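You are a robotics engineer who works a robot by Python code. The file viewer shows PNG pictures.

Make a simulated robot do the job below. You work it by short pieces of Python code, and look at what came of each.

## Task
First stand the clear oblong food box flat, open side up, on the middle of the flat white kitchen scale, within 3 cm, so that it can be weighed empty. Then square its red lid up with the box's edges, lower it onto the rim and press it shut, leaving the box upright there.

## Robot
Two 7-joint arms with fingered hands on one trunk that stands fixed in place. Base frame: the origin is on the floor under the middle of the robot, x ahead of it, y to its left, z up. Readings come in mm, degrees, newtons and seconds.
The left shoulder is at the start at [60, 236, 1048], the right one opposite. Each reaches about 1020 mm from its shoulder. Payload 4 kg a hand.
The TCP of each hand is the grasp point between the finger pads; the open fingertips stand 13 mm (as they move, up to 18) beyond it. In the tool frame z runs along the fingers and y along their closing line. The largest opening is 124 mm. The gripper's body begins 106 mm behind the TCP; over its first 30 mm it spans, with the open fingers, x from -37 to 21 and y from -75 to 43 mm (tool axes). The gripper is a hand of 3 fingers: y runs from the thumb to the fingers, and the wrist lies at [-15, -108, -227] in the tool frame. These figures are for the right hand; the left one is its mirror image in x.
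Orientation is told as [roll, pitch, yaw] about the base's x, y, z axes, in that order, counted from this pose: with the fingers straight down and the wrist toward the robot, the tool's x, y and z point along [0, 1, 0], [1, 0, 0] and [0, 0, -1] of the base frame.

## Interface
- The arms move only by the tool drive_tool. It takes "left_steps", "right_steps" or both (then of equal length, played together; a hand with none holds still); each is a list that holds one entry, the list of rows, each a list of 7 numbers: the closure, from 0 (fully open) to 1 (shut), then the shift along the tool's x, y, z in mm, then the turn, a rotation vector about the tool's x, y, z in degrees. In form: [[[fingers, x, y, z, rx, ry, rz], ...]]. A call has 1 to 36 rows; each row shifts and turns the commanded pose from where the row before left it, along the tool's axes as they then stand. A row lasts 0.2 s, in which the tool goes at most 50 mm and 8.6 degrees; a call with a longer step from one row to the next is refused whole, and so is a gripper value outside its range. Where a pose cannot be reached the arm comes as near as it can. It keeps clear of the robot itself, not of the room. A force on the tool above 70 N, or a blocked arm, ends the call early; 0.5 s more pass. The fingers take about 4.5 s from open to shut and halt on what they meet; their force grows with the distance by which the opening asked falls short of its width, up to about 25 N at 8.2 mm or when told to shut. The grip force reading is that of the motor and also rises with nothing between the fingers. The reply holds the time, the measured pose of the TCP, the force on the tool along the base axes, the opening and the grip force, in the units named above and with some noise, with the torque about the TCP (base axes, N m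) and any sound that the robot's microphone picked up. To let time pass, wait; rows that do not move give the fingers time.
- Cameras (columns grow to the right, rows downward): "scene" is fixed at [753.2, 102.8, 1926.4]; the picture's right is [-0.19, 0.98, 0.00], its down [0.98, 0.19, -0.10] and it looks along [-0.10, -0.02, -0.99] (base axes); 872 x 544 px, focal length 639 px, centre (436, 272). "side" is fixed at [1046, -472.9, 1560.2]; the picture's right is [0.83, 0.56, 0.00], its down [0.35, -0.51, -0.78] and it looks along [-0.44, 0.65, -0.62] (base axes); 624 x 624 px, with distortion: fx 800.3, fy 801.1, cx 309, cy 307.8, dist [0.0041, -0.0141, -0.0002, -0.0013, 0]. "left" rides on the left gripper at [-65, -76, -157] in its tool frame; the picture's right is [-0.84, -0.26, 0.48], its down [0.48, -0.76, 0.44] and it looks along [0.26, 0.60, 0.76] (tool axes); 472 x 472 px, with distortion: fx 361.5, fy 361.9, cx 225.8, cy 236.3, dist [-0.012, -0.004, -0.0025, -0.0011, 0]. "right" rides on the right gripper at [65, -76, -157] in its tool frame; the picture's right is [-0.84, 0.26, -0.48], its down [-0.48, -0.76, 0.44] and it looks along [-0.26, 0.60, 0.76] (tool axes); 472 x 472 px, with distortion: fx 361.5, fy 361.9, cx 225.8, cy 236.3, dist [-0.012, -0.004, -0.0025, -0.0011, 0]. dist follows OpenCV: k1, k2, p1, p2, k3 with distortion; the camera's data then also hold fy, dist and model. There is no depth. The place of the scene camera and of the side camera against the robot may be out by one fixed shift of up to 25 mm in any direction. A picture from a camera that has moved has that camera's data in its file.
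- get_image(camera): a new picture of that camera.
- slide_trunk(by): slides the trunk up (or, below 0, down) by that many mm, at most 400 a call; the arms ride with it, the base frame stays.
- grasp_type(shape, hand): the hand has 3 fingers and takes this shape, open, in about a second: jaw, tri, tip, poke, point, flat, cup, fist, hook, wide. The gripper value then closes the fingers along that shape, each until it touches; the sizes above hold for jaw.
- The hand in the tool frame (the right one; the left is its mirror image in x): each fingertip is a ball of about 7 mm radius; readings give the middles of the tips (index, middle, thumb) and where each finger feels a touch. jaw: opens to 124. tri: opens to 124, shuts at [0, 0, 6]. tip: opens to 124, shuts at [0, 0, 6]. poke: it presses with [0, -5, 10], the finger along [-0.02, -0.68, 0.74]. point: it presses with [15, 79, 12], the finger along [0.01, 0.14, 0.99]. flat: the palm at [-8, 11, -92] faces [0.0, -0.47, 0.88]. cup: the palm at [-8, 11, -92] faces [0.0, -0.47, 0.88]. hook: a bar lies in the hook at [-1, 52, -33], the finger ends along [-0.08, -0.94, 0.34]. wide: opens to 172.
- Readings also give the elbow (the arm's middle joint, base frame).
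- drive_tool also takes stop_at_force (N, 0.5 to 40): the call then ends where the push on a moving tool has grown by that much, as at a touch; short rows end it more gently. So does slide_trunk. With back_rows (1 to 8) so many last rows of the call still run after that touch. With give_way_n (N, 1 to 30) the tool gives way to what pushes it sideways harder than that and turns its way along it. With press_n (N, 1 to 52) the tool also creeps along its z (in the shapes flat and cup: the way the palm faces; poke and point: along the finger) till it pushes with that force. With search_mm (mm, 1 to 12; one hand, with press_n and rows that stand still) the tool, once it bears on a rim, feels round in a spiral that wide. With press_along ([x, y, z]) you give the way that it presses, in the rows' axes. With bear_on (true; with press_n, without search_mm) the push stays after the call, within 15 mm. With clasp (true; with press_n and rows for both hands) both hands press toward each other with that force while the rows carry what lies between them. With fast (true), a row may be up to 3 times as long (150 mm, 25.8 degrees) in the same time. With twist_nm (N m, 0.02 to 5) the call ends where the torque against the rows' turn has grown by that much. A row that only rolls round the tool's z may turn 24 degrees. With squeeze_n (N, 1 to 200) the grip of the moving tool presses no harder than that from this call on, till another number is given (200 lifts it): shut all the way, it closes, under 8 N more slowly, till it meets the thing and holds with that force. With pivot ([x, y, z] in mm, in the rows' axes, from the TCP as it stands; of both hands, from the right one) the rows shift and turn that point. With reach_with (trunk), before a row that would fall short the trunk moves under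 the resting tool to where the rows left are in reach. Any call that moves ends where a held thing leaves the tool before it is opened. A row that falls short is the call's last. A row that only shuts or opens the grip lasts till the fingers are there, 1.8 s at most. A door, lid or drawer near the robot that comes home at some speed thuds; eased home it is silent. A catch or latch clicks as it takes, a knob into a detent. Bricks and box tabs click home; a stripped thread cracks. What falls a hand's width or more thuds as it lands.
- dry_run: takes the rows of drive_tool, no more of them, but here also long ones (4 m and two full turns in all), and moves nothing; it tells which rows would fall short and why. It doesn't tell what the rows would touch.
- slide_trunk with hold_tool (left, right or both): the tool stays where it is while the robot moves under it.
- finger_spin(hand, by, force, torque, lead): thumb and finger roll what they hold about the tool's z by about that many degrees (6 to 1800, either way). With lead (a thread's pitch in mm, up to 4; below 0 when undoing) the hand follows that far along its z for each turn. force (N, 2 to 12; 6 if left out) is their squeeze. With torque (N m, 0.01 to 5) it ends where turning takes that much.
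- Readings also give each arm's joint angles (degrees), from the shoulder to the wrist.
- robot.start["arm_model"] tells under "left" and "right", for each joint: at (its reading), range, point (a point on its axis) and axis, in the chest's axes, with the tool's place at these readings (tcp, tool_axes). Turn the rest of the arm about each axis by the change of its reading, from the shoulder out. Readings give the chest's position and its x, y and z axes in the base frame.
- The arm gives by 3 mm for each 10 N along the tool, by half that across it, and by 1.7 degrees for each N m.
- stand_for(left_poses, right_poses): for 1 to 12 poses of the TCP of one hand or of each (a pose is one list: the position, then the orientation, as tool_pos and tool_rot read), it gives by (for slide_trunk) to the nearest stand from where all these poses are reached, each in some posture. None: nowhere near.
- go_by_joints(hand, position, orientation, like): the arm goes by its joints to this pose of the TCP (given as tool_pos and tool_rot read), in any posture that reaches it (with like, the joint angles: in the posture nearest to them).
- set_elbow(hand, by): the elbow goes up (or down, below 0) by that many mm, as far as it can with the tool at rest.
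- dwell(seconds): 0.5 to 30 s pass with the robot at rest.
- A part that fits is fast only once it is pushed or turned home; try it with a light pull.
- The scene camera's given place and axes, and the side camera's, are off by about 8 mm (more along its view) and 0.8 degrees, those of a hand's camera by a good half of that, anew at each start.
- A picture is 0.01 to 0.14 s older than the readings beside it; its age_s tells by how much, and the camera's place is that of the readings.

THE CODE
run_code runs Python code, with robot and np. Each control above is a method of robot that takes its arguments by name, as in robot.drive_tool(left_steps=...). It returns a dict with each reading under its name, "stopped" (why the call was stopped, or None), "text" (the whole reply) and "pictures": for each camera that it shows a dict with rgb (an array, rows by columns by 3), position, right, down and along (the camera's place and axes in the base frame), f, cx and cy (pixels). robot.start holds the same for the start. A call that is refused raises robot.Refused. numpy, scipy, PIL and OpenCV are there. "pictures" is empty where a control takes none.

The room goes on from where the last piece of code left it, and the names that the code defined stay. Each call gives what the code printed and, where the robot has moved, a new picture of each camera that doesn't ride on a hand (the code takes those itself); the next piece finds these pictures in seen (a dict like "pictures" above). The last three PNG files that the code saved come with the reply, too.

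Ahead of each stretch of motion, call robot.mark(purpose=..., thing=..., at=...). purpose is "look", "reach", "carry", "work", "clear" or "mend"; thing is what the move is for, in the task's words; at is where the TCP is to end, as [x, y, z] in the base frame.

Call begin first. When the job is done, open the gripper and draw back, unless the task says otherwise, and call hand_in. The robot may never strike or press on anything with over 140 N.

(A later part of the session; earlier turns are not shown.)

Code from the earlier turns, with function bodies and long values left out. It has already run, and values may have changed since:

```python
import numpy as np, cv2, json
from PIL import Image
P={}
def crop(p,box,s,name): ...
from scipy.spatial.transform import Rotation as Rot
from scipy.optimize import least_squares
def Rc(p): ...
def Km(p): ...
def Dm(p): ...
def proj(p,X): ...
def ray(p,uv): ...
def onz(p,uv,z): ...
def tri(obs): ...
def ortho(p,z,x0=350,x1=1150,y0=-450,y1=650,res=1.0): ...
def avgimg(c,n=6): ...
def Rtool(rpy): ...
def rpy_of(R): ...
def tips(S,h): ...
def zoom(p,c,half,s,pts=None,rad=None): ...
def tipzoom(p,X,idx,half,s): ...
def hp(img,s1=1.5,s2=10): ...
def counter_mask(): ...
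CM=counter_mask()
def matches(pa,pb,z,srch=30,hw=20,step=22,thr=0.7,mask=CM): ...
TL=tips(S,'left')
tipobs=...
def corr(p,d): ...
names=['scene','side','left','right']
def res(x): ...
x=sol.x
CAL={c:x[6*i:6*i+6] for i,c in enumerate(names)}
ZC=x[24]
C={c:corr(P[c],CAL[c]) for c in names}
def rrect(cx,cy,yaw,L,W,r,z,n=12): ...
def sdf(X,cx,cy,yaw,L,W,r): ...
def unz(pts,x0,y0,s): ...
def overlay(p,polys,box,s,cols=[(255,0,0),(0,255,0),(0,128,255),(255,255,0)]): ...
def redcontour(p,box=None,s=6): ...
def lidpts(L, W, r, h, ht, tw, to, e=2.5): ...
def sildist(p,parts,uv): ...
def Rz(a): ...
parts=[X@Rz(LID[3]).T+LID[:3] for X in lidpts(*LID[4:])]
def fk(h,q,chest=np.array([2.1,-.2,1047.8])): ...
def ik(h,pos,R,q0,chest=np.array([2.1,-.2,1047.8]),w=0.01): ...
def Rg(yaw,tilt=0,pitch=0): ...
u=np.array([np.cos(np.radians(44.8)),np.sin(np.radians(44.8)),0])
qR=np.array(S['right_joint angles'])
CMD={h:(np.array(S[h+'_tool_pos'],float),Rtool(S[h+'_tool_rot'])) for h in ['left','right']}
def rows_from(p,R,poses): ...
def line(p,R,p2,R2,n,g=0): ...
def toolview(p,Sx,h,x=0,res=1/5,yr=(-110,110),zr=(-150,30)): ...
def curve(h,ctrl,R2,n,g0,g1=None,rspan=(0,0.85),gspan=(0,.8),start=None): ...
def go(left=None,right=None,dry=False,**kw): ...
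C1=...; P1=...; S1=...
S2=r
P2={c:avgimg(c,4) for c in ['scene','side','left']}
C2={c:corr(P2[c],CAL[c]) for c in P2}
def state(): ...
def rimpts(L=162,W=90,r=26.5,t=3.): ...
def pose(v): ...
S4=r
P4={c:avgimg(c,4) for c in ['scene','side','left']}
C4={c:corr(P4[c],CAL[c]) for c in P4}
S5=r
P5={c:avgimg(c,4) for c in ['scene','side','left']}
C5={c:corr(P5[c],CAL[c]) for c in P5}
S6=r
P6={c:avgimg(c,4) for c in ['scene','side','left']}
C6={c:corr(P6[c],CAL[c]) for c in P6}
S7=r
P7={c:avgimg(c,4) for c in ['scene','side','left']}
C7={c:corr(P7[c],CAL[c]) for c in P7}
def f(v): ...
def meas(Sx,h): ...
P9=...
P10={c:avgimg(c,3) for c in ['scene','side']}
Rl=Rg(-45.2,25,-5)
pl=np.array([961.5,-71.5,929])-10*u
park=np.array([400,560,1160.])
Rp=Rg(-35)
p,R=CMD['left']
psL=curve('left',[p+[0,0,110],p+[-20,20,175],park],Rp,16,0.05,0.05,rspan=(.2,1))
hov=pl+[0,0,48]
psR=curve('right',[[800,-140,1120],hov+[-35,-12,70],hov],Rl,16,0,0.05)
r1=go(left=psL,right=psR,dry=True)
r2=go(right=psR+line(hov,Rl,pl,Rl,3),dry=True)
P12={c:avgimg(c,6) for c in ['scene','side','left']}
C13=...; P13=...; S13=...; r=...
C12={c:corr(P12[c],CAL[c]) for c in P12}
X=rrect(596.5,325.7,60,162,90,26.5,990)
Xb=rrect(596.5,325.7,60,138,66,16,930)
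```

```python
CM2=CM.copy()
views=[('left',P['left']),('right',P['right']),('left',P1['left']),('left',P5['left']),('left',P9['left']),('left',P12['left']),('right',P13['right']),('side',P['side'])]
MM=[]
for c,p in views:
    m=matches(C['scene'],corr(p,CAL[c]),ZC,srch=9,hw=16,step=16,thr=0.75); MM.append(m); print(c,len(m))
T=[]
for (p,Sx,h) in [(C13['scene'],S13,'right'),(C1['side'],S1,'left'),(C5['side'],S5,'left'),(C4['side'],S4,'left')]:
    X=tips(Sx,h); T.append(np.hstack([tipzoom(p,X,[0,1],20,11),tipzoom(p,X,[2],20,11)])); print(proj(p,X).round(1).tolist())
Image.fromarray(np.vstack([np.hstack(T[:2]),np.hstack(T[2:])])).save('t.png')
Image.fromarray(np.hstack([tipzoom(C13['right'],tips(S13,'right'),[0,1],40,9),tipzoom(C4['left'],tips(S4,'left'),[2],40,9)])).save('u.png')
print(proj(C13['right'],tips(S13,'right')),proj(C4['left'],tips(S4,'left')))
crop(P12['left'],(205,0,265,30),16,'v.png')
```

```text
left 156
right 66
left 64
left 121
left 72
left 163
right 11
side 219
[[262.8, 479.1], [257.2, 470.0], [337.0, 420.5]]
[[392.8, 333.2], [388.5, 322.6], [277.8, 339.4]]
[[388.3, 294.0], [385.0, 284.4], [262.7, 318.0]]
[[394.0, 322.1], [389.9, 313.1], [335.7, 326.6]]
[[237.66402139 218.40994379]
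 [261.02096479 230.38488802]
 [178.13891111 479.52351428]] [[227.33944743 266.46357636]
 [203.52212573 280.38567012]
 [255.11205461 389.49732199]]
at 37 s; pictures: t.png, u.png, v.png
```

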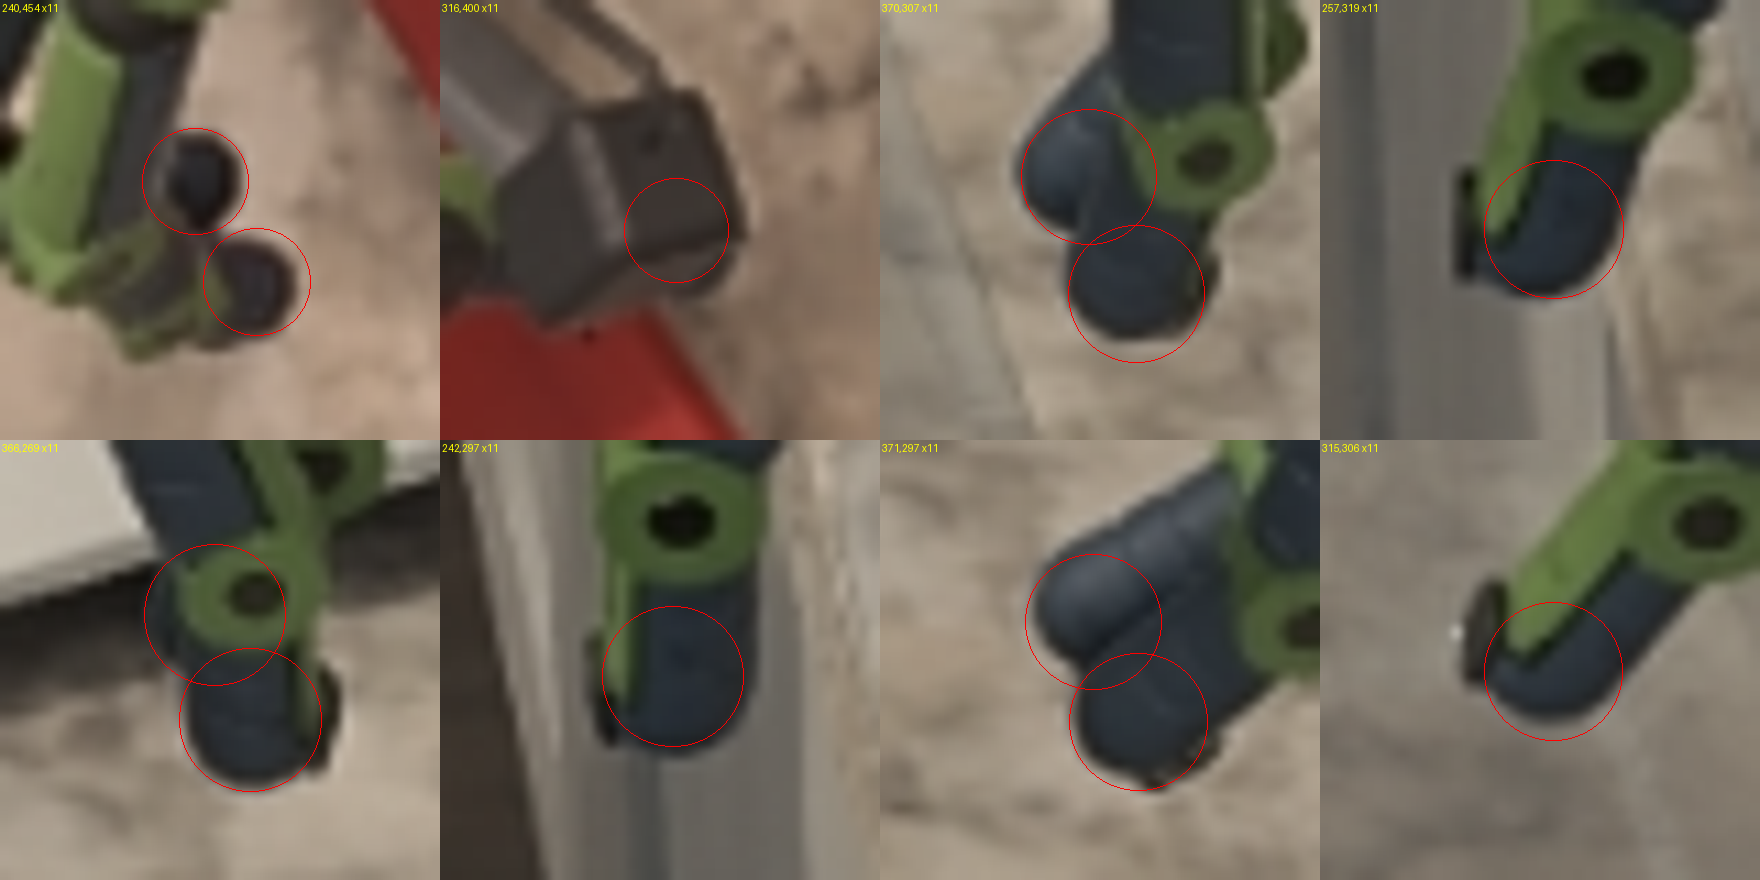

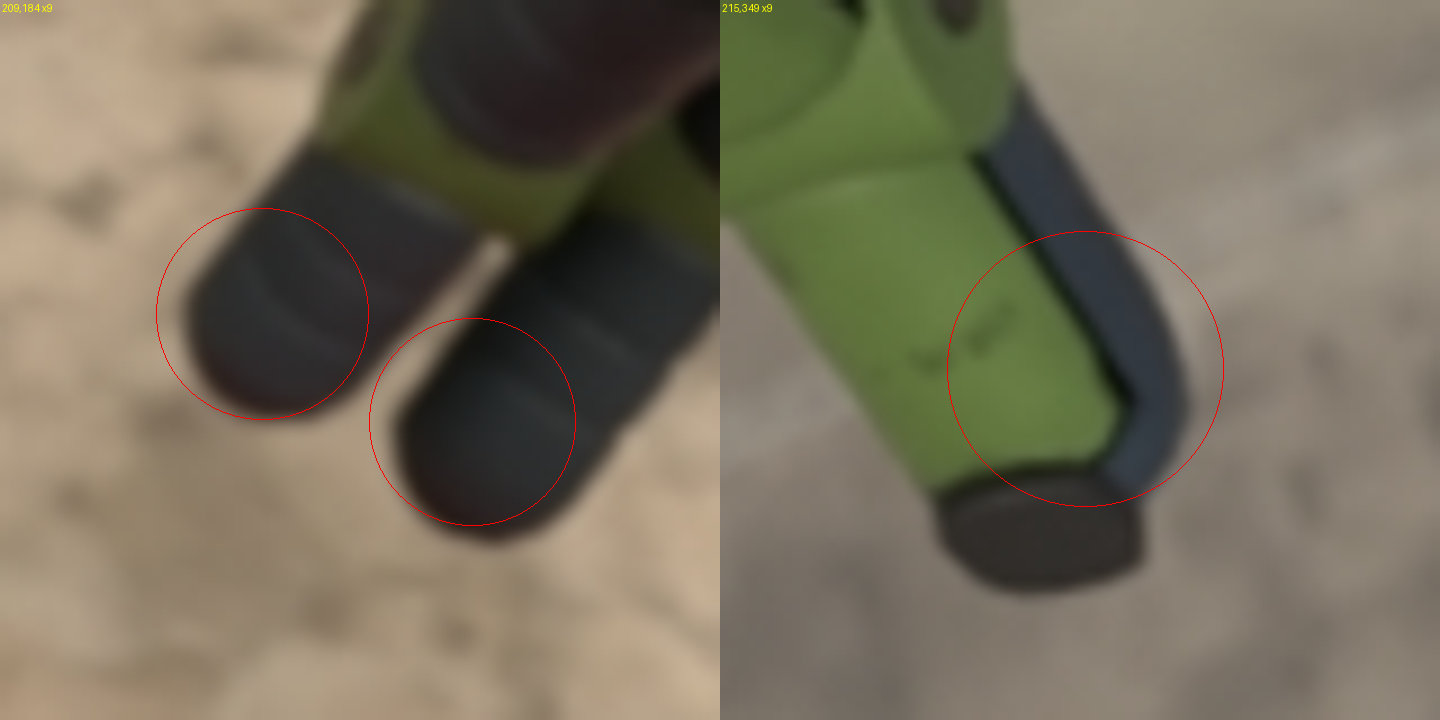

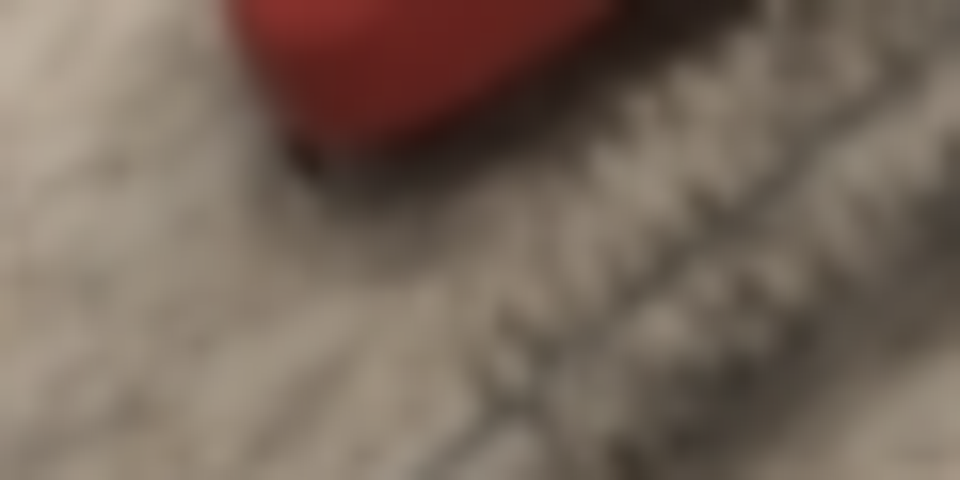

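```python
def matches2(pa,pb,z,dom,maskf,srch=9,hw=16,step=14,thr=0.75):
    x0,x1,y0,y1=dom
    A=ortho(pa,z,*dom);B=ortho(pb,z,*dom); a=hp(A);b=hp(B)
    def val(I):
        I=cv2.GaussianBlur(I,(0,0),2).astype('f4'); ok=(I.sum(2)>230)&(I[...,1]>.72*I[...,0])&(I[...,1]<.99*I[...,0])&(I[...,2]<.97*I[...,1])
        return cv2.erode(ok.astype('u1'),np.ones((15,15)))
    va,vb=val(A),val(B); out=[]
    for i in range(hw+srch,a.shape[0]-hw-srch,step):
        for j in range(hw+srch,a.shape[1]-hw-srch,step):
            if not maskf(x0+i,y0+j) or va[i-hw:i+hw+1,j-hw:j+hw+1].min()==0 or vb[i-hw:i+hw+1,j-hw:j+hw+1].min()==0: continue
            r=cv2.matchTemplate(b[i-hw-srch:i+hw+srch+1,j-hw-srch:j+hw+srch+1],a[i-hw:i+hw+1,j-hw:j+hw+1],cv2.TM_CCOEFF_NORMED)
            k,l=np.unravel_index(r.argmax(),r.shape)
            if r[k,l]<thr or k in(0,2*srch) or l in (0,2*srch): continue
            dk=.5*(r[k-1,l]-r[k+1,l])/(r[k-1,l]-2*r[k,l]+r[k+1,l]); dl=.5*(r[k,l-1]-r[k,l+1])/(r[k,l-1]-2*r[k,l]+r[k,l+1])
            out.append(np.r_[proj(pa,[x0+i,y0+j,z])[0],proj(pb,[x0+i+k-srch+dk,y0+j+l-srch+dl,z])[0],r[k,l]])
    return np.array(out)
mf=lambda x,y: 750<x+y<1130
mRR=matches2(C['right'],C13['right'],ZC,(850,1350,-450,50),mf); MM[6]=matches2(C['scene'],C13['right'],ZC,(850,1350,-450,50),mf,step=10);print(len(mRR),len(MM[6]))
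def U(x,y,x0,y0,s): return (x0+x/s-.5,y0+y/s-.5)
t13=tips(S13,'right');t1=tips(S1,'left');t5=tips(S5,'left');t4=tips(S4,'left')
# (camera, view index of the hand's pose, point, pixel)
tob=[(c,0 if np.linalg.norm(X-TL[0])<200 else 1,X,uv) for c,X,uv in tipobs]
tob+=[('scene',6,t13[0],U(247,288,240,454,11)),('scene',6,t13[1],U(192,183,240,454,11)),
('side',2,t1[0],U(250,277,370,307,11)),('side',2,t1[1],U(198,170,370,307,11)),('side',2,t1[2],U(226,228,257,319,11)),
('side',3,t5[0],U(250,278,366,269,11)),('side',3,t5[2],U(238,245,242,297,11)),
('side',None,t4[0],U(260,276,371,297,11)),('side',None,t4[1],U(218,168,371,297,11)),('side',None,t4[2],U(231,210,315,306,11)),
('right',6,t13[0],U(283,325,209,184,9)),('right',6,t13[1],U(492,445,209,184,9))]
NV=7
def jit(p,j):
    q=dict(p); Rj=Rot.from_rotvec(j[3:],degrees=True).as_matrix(); q['position']=p['position']+j[:3]
    q['right'],q['down'],q['along']=(Rj@Rc(p)).T; return q
def cams(x):
    cal={c:x[6*i:6*i+6] for i,c in enumerate(names)}; J=x[28:].reshape(NV,6)
    V=[jit(corr(p,cal[c]),J[i]) if i<NV else corr(p,cal[c]) for i,(c,p) in enumerate(views)]
    return cal,J,V,corr(P['scene'],cal['scene'])
def res2(x):
    cal,J,V,Cs=cams(x); zc=x[24]; sh=x[25:28]; r=[]
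    for v,m in zip(V,MM): r.append((proj(v,onz(Cs,m[:,:2],zc))-m[:,2:4]).ravel()/0.6)
    r.append((proj(V[1],onz(V[6],mRR[:,2:4],zc))-mRR[:,:2]).ravel()/.4)
    for c,vi,X,uv in tob:
        if c in('left','right'): r.append((proj(corr(views[vi][1],cal[c]),X)[0]-uv)/1.8)
        else: r.append((proj(Cs if c=='scene' else V[7],X+(J[vi,:3] if vi is not None else 0))[0]-uv)/1.0)
    for i,c in enumerate(names):
        d=cal[c]
        if i<2: r+= [(d[:3]-Rc(P[c]).T@sh)/[5,5,9],d[3:]/0.5]
        else: r+=[d[:3]/[3,3,5],d[3:]/0.3]
    r.append(sh/15); r.append((J/[.5,.5,.5,.08,.08,.08]).ravel())
    return np.concatenate(r)
sol2=least_squares(res2,np.r_[x,np.zeros(6*NV)],loss='soft_l1');x2=sol2.x
cal,J,V,Cs=cams(x2); print(np.array([cal[c] for c in names]).round(2),x2[24]);print(J.round(2));rr=res2(x2);print(np.median(abs(rr)),rr[-(69+2*len(tob)):-69].round(1))
CAL=cal;ZC=x2[24]
def edgepts(p,parts,n=160,w=5,box=None):
    # sub-pixel edge of the red region along the normals of the model's outline
    from scipy.ndimage import map_coordinates
    q=proj(p,np.vstack(parts)); h=q[cv2.convexHull(q.astype('f4'),returnPoints=False)[:,0]]; h=np.vstack([h,h[:1]])
    s=np.r_[0,np.cumsum(np.linalg.norm(np.diff(h,axis=0),axis=1))]; t=np.linspace(0,s[-1],n,endpoint=False)
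    g=lambda t: np.c_[np.interp(t%s[-1],s,h[:,0]),np.interp(t%s[-1],s,h[:,1])]
    c=g(t); d=g(t+1)-g(t-1); nn=np.c_[d[:,1],-d[:,0]];nn/=np.linalg.norm(nn,axis=1,keepdims=True); nn*=np.sign(((c-c.mean(0))*nn).sum(1))[:,None]
    im=(p['rgb']/255.)**2.2; ts=np.linspace(-w,w,int(w*8+1)); out=[]
    for a,b in zip(c,nn):
        pts=a+ts[:,None]*b
        if pts.min()<1 or pts[:,0].max()>im.shape[1]-2 or pts[:,1].max()>im.shape[0]-2: continue
        col=np.stack([map_coordinates(im[...,k],[pts[:,1],pts[:,0]],order=1) for k in range(3)],1)
        ci,co=col[:4].mean(0),col[-4:].mean(0)
        if ci[1]>.25*ci[0] or co[1]<.55*co[0] or co[1]>1.02*co[0] or co[1]<.05: continue
        G=col[:,1]; rat=G/col[:,0]; k=np.argmax(rat>.45); hi=G[min(k+6,len(G)-1)]; th=(ci[1]+hi)/2; k=np.argmax(G>th)
        if k==0: continue
        out.append(a+b*np.interp(th,G[k-1:k+1],ts[k-1:k+1]))
    return np.array(out)
LV=[Cs,V[7],V[1],V[6],V[5]]
E=[edgepts(p,parts,w=w) for p,w in zip(LV,[4,5,5,9,4])];print([len(e) for e in E])
def f(v):
    pp=[X@Rz(v[3]).T+v[:3] for X in lidpts(v[4],v[5],v[6],v[7],v[2]-ZC,v[8],v[9])]
    return np.concatenate([sildist(p,pp,e) for p,e in zip(LV,E) if len(e)])
s=least_squares(f,[961,-71,935,45,168,96,28,13,48,1.],loss='soft_l1',f_scale=.3);L2=s.x;print(L2.round(1),np.median(abs(f(s.x))))
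v=L2;pp=[X@Rz(v[3]).T+v[:3] for X in lidpts(v[4],v[5],v[6],v[7],v[2]-ZC,v[8],v[9])]
overlay(V[1],pp,(70,35,205,180),7).save('a.png');overlay(V[6],pp,(0,230,360,472),4).save('b.png');overlay(V[5],pp,(205,0,265,30),16).save('c.png')
```

```text
216 18
[[-1.239e+01 -4.200e+00  1.330e+00 -4.500e-01 -1.700e-01  1.800e-01]
 [-7.190e+00  1.255e+01  2.800e-01 -7.400e-01 -5.000e-02 -2.200e-01]
 [ 1.090e+00 -1.070e+00  2.180e+00  1.700e-01  2.200e-01  1.400e-01]
 [-2.680e+00 -2.210e+00  8.310e+00 -2.400e-01 -1.000e-02 -3.200e-01]] 910.7376531260663
[[ 0.08 -0.39 -0.58  0.01  0.    0.04]
 [ 0.08  0.19 -0.37 -0.08  0.1   0.04]
 [-0.18 -0.54  0.33 -0.02 -0.01 -0.02]
 [ 0.33  0.32  0.14  0.   -0.05 -0.04]
 [-0.26 -0.02 -0.11 -0.02  0.01 -0.03]
 [-0.17  0.24  0.07  0.07 -0.01  0.01]
 [ 0.23 -0.19  0.02  0.02 -0.07 -0.05]]
0.07472502367230997 [ 1.2  0.6  0.1  0.  -0.5 -0.6 -0.4 -0.8  0.5 -0.   0.3  0.  -0.2 -0.3
 -0.3 -0.3 -0.6  0.5  0.2  0.9  0.6  0.2  0.8  0.6  0.4  0.2 -0.2  0.5
  0.3  1.2  0.7  0.2  0.1 -0.3  0.6 -0.4 -0.3 -1.4 -0.1  0.2 -0.3  0.9
  0.1  1.6 -0.7 -0.2 -0.5 -1. ]
[160, 87, 159, 98, 9]
[ 9.614e+02 -7.090e+01  9.370e+02  4.480e+01  1.699e+02  9.730e+01
  2.980e+01  1.710e+01  4.890e+01 -6.000e-01] 0.17365224447434002
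at 37 s; pictures: a.png, b.png, c.png
```

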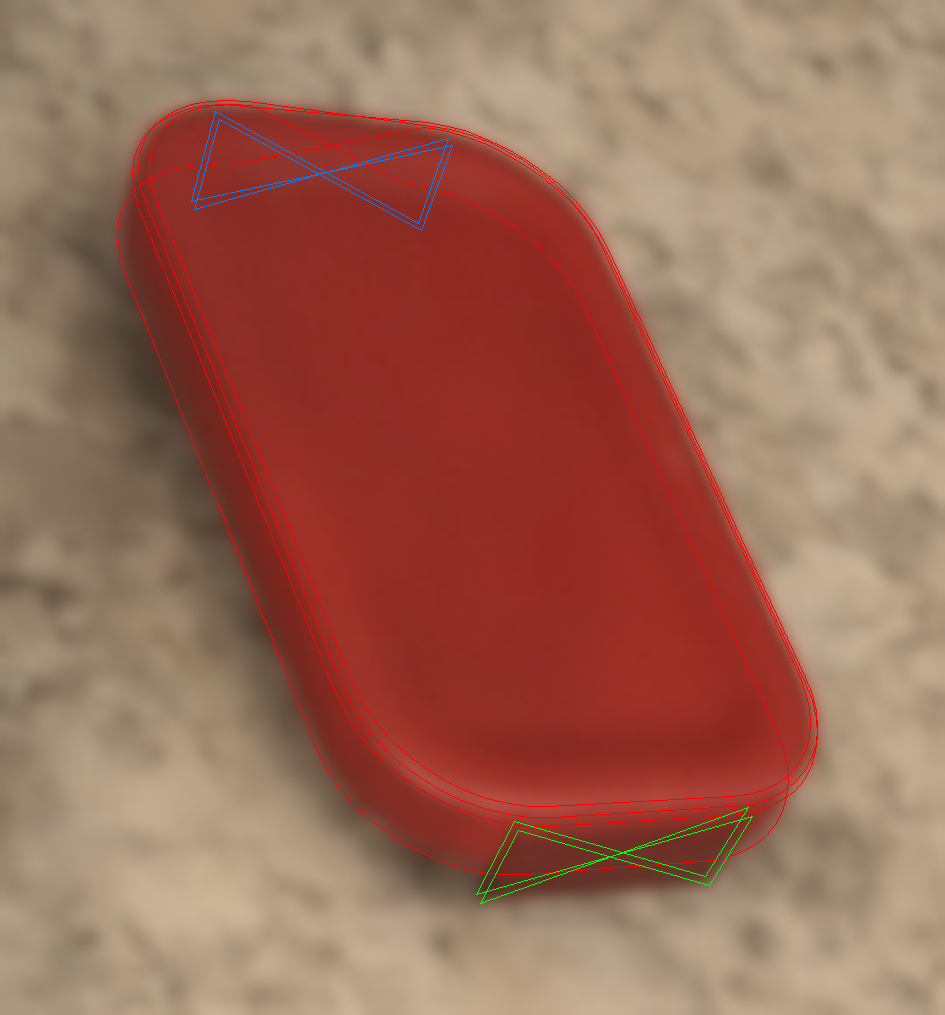

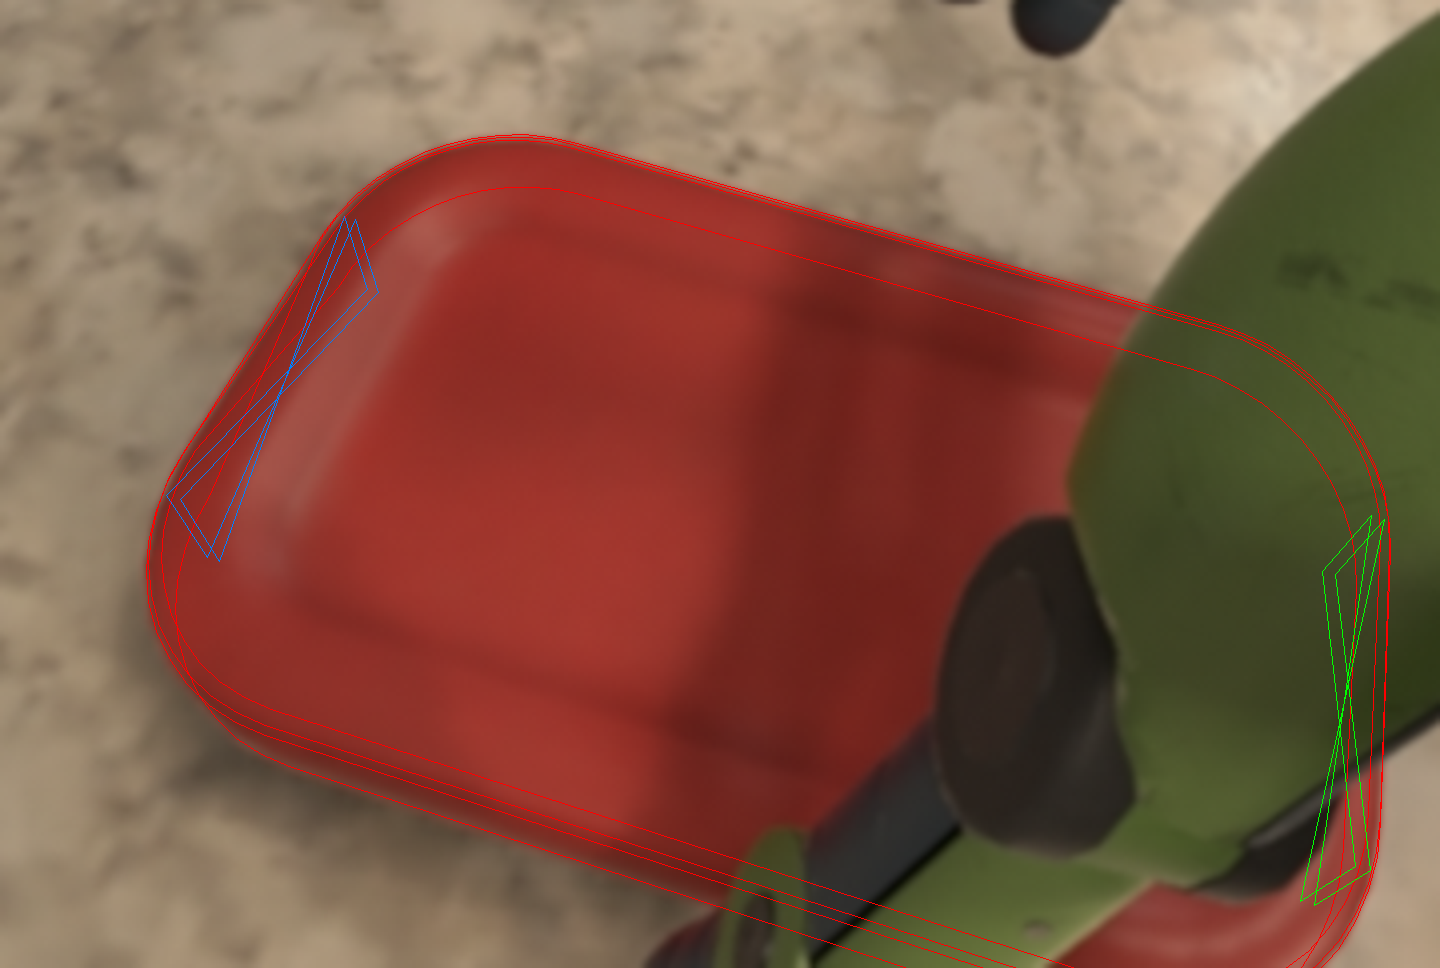

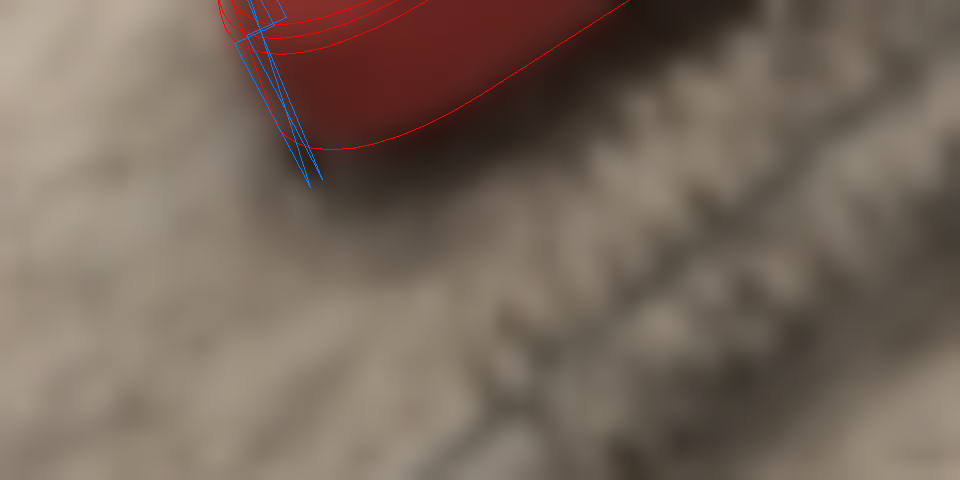

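```python
hl=Rz(-45.2)@[1,0,0]
pl=np.array([961.4,-70.9,926.8])-10*u+0.5*hl
robot.mark(purpose='reach',thing='red lid',at=[float(v) for v in pl])
ps=curve('right',[pl],Rl,6,0.05,0.09)+[(0.45,pl,Rl)]
r=go(right=ps,squeeze_n=5); S14=r
def snap(cs=('scene','side','right'),n=4):
    return {c:corr(avgimg(c,n),CAL[c]) for c in cs}
C14=snap()
overlay(C14['right'],pp,(0,0,472,472),2).save('a.png')
overlay(C14['scene'],pp,(220,375,375,515),6).save('b.png')
print((tips(r,'right')-L2[:3])@Rz(-45.2))
if 'right_touch' in r: print((np.array(r['right_touch'])@Rtool(r['right_tool_rot']).T+r['right_tool_pos']-L2[:3])@Rz(-45.2))
```

```text
stopped: None
t: 40.2
left_tool_pos: [400.1, 560.2, 1161.0]
left_tool_rot: [0.0, 0.2, -35.1]
left_wrist_force: [-0.2, 0.3, -0.6]
left_wrist_torque: [-0.03, 0.03, 0.01]
left_width: 117.0
left_grip_force: 0.1
left_shape: jaw
left_fingertips: [[-8.5, 65.3, 5.2], [9.8, 66.7, 5.0], [0.2, -67.9, 2.4]]
left_joint angles: [48.7, -6.4, 3.5, 93.6, 23.9, 74.4, -88.3]
left_elbow: [55.2, 368.6, 1422.8]
right_tool_pos: [954.4, -80.1, 927.5]
right_tool_rot: [24.9, -4.8, -45.2]
right_wrist_force: [0.0, 0.1, 1.2]
right_wrist_torque: [0.02, 0.0, 0.01]
right_width: 94.4
right_grip_force: 5.2
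right_shape: jaw
right_fingertips: [[7.5, 51.2, 5.2], [-8.4, 51.5, 5.6], [-0.7, -56.4, 3.8]]
right_touch: [[8.0, 46.2, 5.0], [-8.8, 46.7, 5.2], [-0.2, -53.3, 3.8]]
right_joint angles: [-18.1, 70.5, -12.8, 39.8, -48.1, 39.7, 91.9]
right_elbow: [428.8, -162.2, 1178.8]
right joints allow a turn about the tool's z of: [10.0, -50.0]
trunk travel left (down, up): [-411.0, 179.0]
chest position: [2.6, 2.2, 1048.0]
chest axes: [[1.0, 0.0, -0.0021], [0.0, 1.0, -0.0011], [0.0021, 0.0011, 1.0]]
[[ 52.70761569  -2.43136026  -6.81682202]
 [ 53.5971021  -16.68494576 -13.82425481]
 [-54.33237803 -10.45857132 -17.99553522]]
[[ 47.69235581  -2.06204542  -6.84465907]
 [ 48.79766913 -17.2161777  -14.03218698]
 [-51.26086585 -10.00504931 -17.52635431]]
at 40 s; pictures: scene, side, a.png, b.png
```

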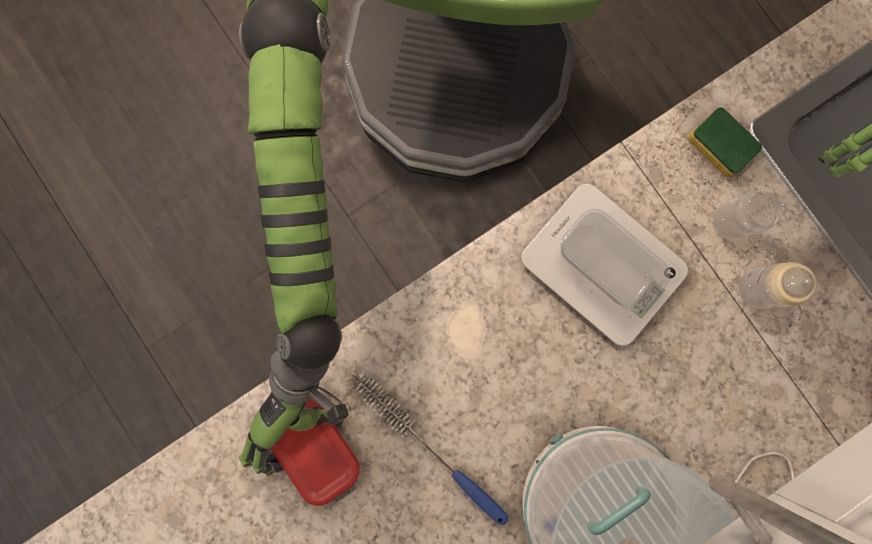

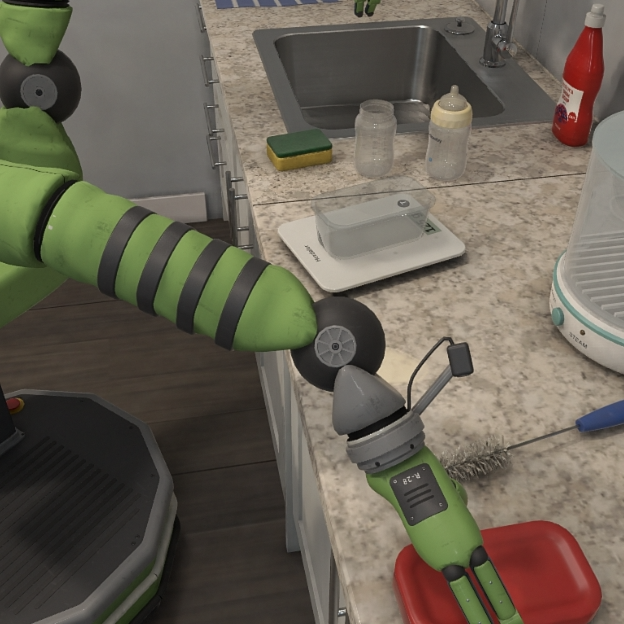

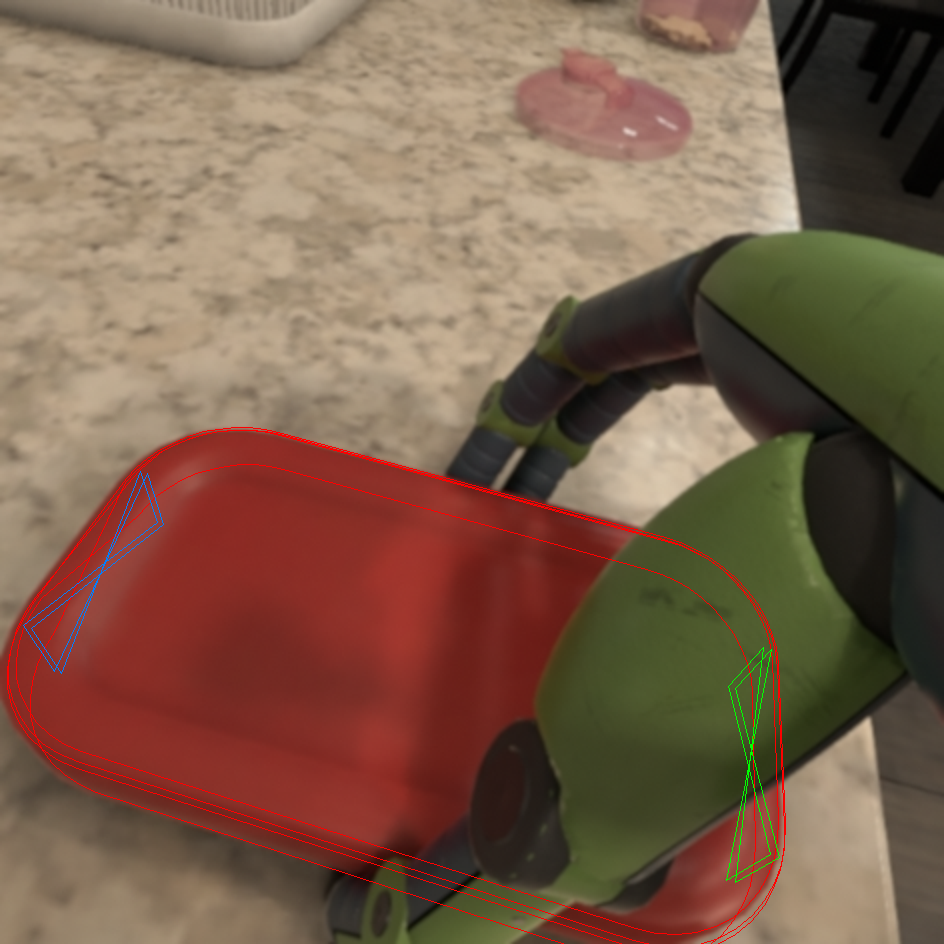

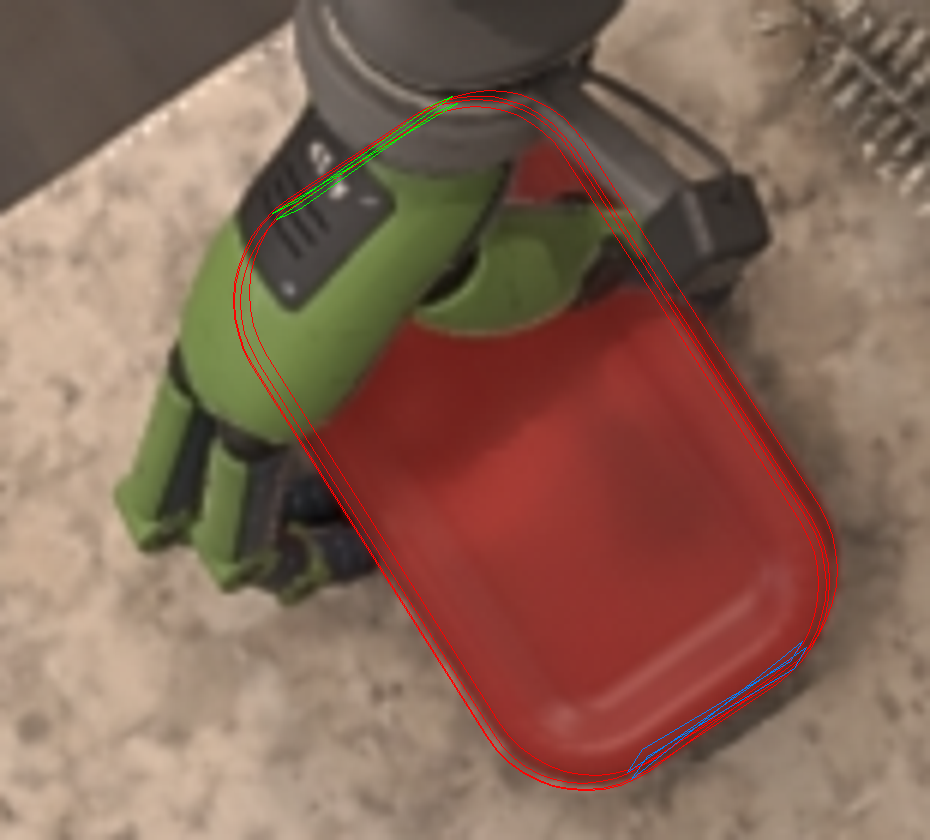

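```python
robot.mark(purpose='carry',thing='red lid',at=[590.,317.,990.])
p,R=CMD['right']
r=go(right=[(0.45,p+[0,0,d],R) for d in (3,8,14,20)]); S15=r
C15=snap()
def lidparts(v): 
    p,R=pose(v); return [X@R.T+p for X in LIDM]
LIDM=lidpts(L2[4],L2[5],L2[6],L2[7],26.2,L2[8],L2[9])
def fitlid(Cs,v0,ws=None,it=2):
    v=np.array(v0,float)
    for k in range(it):
        E={c:edgepts(p,lidparts(v),w=(ws[c] if ws and k==0 else {'scene':3,'side':4,'right':6,'left':4}[c])) for c,p in Cs.items()}
        f=lambda v: np.concatenate([sildist(Cs[c],lidparts(v),E[c]) for c in Cs if len(E[c])])
        s=least_squares(f,v,loss='soft_l1',f_scale=.3); v=s.x
    print('lid',np.round(v,2).tolist(),{c:len(E[c]) for c in E},'res',np.median(abs(f(v))).round(2)); return v
np.set_printoptions(suppress=True)
v14=fitlid(C14,np.r_[L2[:4],0,0],{'scene':5,'side':7,'right':10},3)
v15=fitlid(C15,v14+[0,0,20,0,0,0],{'scene':6,'side':12,'right':16},3)
overlay(C15['right'],lidparts(v15),(0,0,472,472),2).save('a.png')
overlay(C15['scene'],lidparts(v15),(220,375,375,520),6).save('b.png')
```

```text
stopped: None
t: 41.6
left_tool_pos: [399.8, 560.2, 1161.2]
left_tool_rot: [0.0, 0.1, -35.1]
left_wrist_force: [0.6, -0.1, 0.0]
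left_wrist_torque: [0.01, 0.03, 0.01]
left_width: 117.0
left_grip_force: 0.0
left_shape: jaw
left_fingertips: [[-8.5, 65.3, 5.2], [9.8, 66.7, 5.0], [0.2, -67.9, 2.4]]
left_joint angles: [48.7, -6.4, 3.5, 93.6, 23.9, 74.4, -88.3]
left_elbow: [56.2, 367.4, 1425.3]
right_tool_pos: [955.1, -78.1, 949.4]
right_tool_rot: [24.9, -5.1, -45.2]
right_wrist_force: [0.5, -0.1, 2.4]
right_wrist_torque: [0.02, 0.0, -0.01]
right_width: 85.0
right_grip_force: 4.6
right_shape: jaw
right_fingertips: [[8.5, 45.2, 6.0], [-8.9, 46.9, 5.3], [0.5, -51.2, 7.7]]
right_touch: [[6.2, 39.3, 6.2], [-9.6, 40.7, 6.0], [-1.4, -49.4, 14.2]]
right_joint angles: [-18.4, 69.5, -12.2, 38.7, -47.3, 41.4, 90.1]
right_elbow: [429.4, -161.5, 1188.9]
right joints allow a turn about the tool's z of: [10.0, -60.0]
trunk travel left (down, up): [-411.0, 179.0]
chest position: [2.5, 2.1, 1048.1]
chest axes: [[1.0, -0.0001, -0.002], [0.0001, 1.0, -0.0011], [0.002, 0.0011, 1.0]]
lid [962.16, -71.8, 937.96, 46.59, 2.2, -0.79] {'scene': 75, 'side': 72, 'right': 80} res 0.74
lid [955.23, -65.26, 942.98, 45.06, -17.0, -0.03] {'scene': 82, 'side': 72, 'right': 97} res 0.27
at 42 s; pictures: scene, side, a.png, b.png
```

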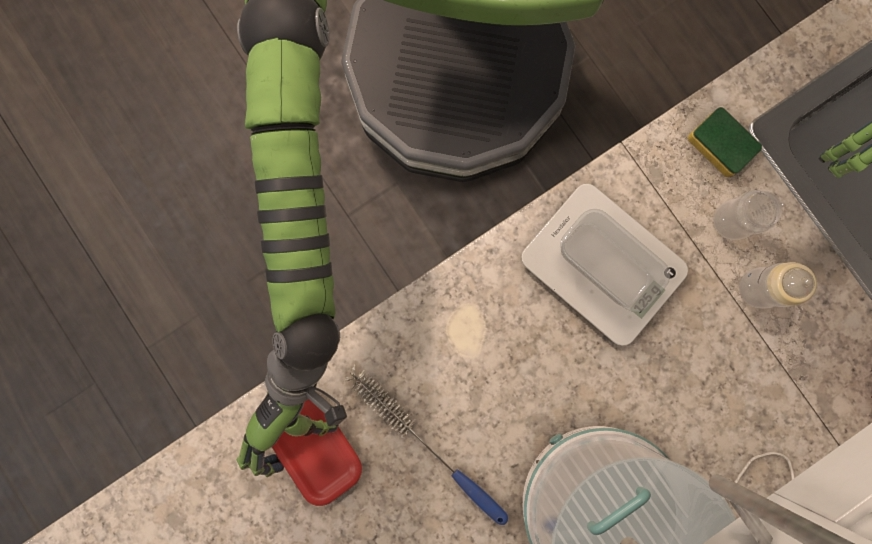

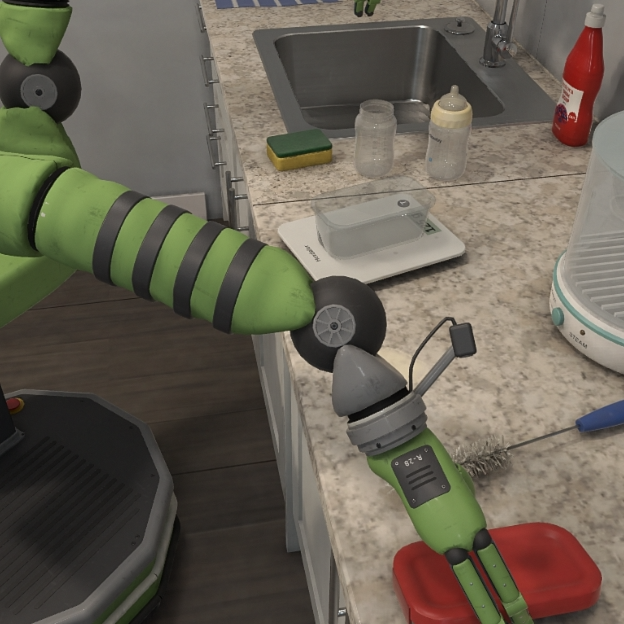

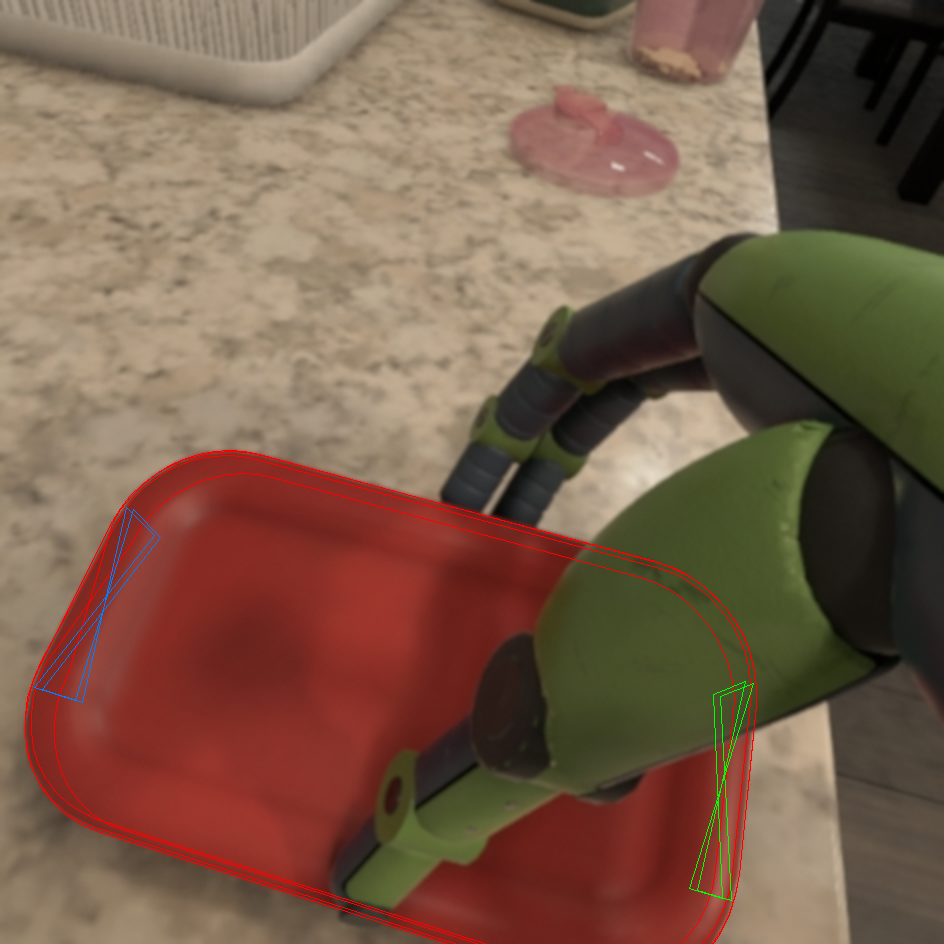

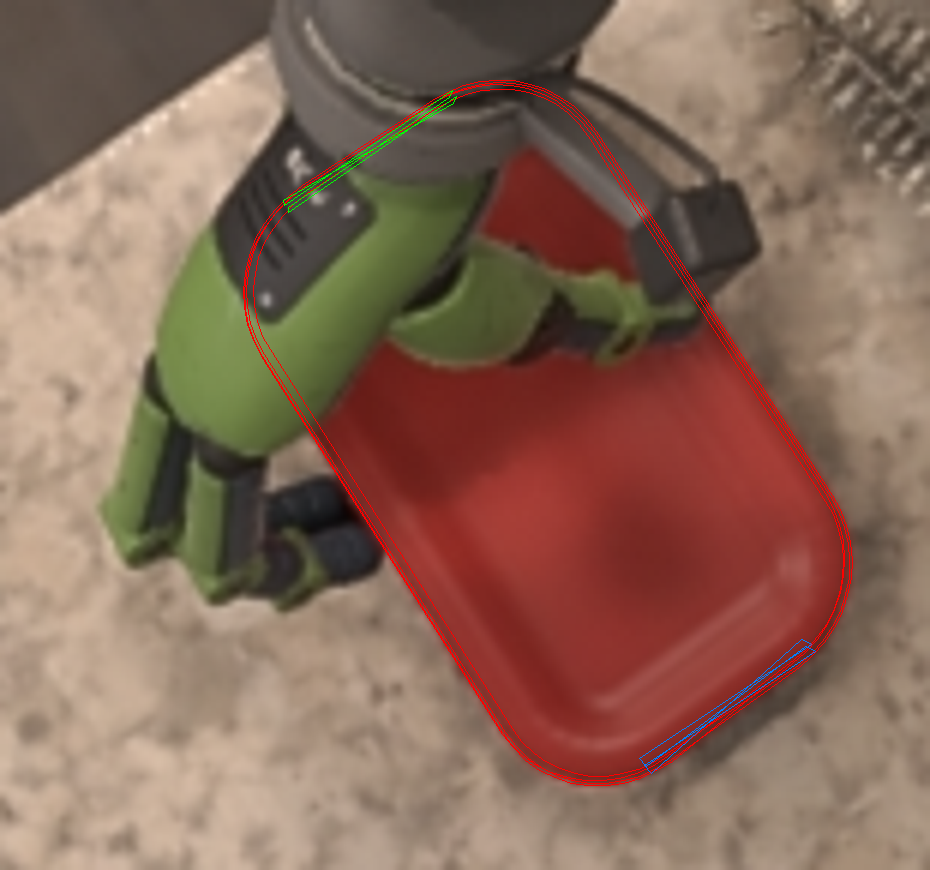

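```python
def tool_of(X,Sx,h): return (np.array(X)-Sx[h+'_tool_pos'])@Rtool(Sx[h+'_tool_rot'])
def tv2uv(p,Sx,px,py): 
    return proj(p,np.array([0,px/4-110,py/4-130])@Rtool(Sx['left_tool_rot']).T+Sx['left_tool_pos'])[0]
# joint caps: (tool view px in side picture), (px in the doubled left picture)
D={'S1':(S1,C1,P1,[((266,305),(400,778)),((206,454),(518,891))]),
   'S2':(S2,C2,P2,[((340,335),(398,672)),((288,482),(503,781))]),
   'S4':(S4,C4,P4,[((390,328),(388,605)),((370,484),(479,687))]),
   'S6':(S6,C6,P6,[((318,328),(402,686)),((262,475),(506,802))]),
   'S7':(S7,C7,P7,[((313,327),(400,690)),((267,476),(506,797))])}
for k,(Sx,Cx,Px,o) in D.items():
    out=[]
    for a,b_ in o:
        X,e=tri([(corr(Px['side'],CAL['side']),tv2uv(Cx['side'],Sx,*a)),(corr(Px['left'],CAL['left']),np.array(b_)/2-.5)]); out.append(tool_of(X,Sx,'left').round(1))
    print(k,out,Sx['left_fingertips'][2],Sx.get('left_touch',[None]*3)[2])
Image.fromarray(np.hstack([np.array(overlay(Cx['right'],[],(140,340,320,472),5)) for Cx in (C14,C15)])).save('a.png')
Image.fromarray(np.hstack([np.array(overlay(Cx['side'],[],(385,470,610,624),4)) for Cx in (C14,C15)])).save('b.png')
Image.fromarray(np.hstack([np.array(overlay(Cx['scene'],[],(285,385,365,455),11)) for Cx in (C14,C15)])).save('c.png')
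```

```text
S1 [array([-13.4, -45.8, -63.6]), array([ -8.6, -59.4, -23.2])] [0.2, -64.9, 3.0] None
S2 [array([-13.9, -27.4, -56.8]), array([ -9.6, -39.1, -17.3])] [-1.0, -54.6, 3.7] [-0.4, -45.2, -1.4]
S4 [array([-16.2, -16.6, -60.2]), array([-10.4, -19.5, -17.5])] [-0.8, -33.0, 7.4] None
S6 [array([-15.4, -29.1, -59.9]), array([-11.2, -42.5, -21.1])] [-0.1, -59.0, 2.1] [-3.0, -33.7, -27.5]
S7 [array([-14.7, -30.9, -58.6]), array([-11. , -42.4, -19.4])] [0.3, -54.2, 5.4] [-2.3, -41.0, -10.3]
at 42 s; pictures: a.png, b.png, c.png
```

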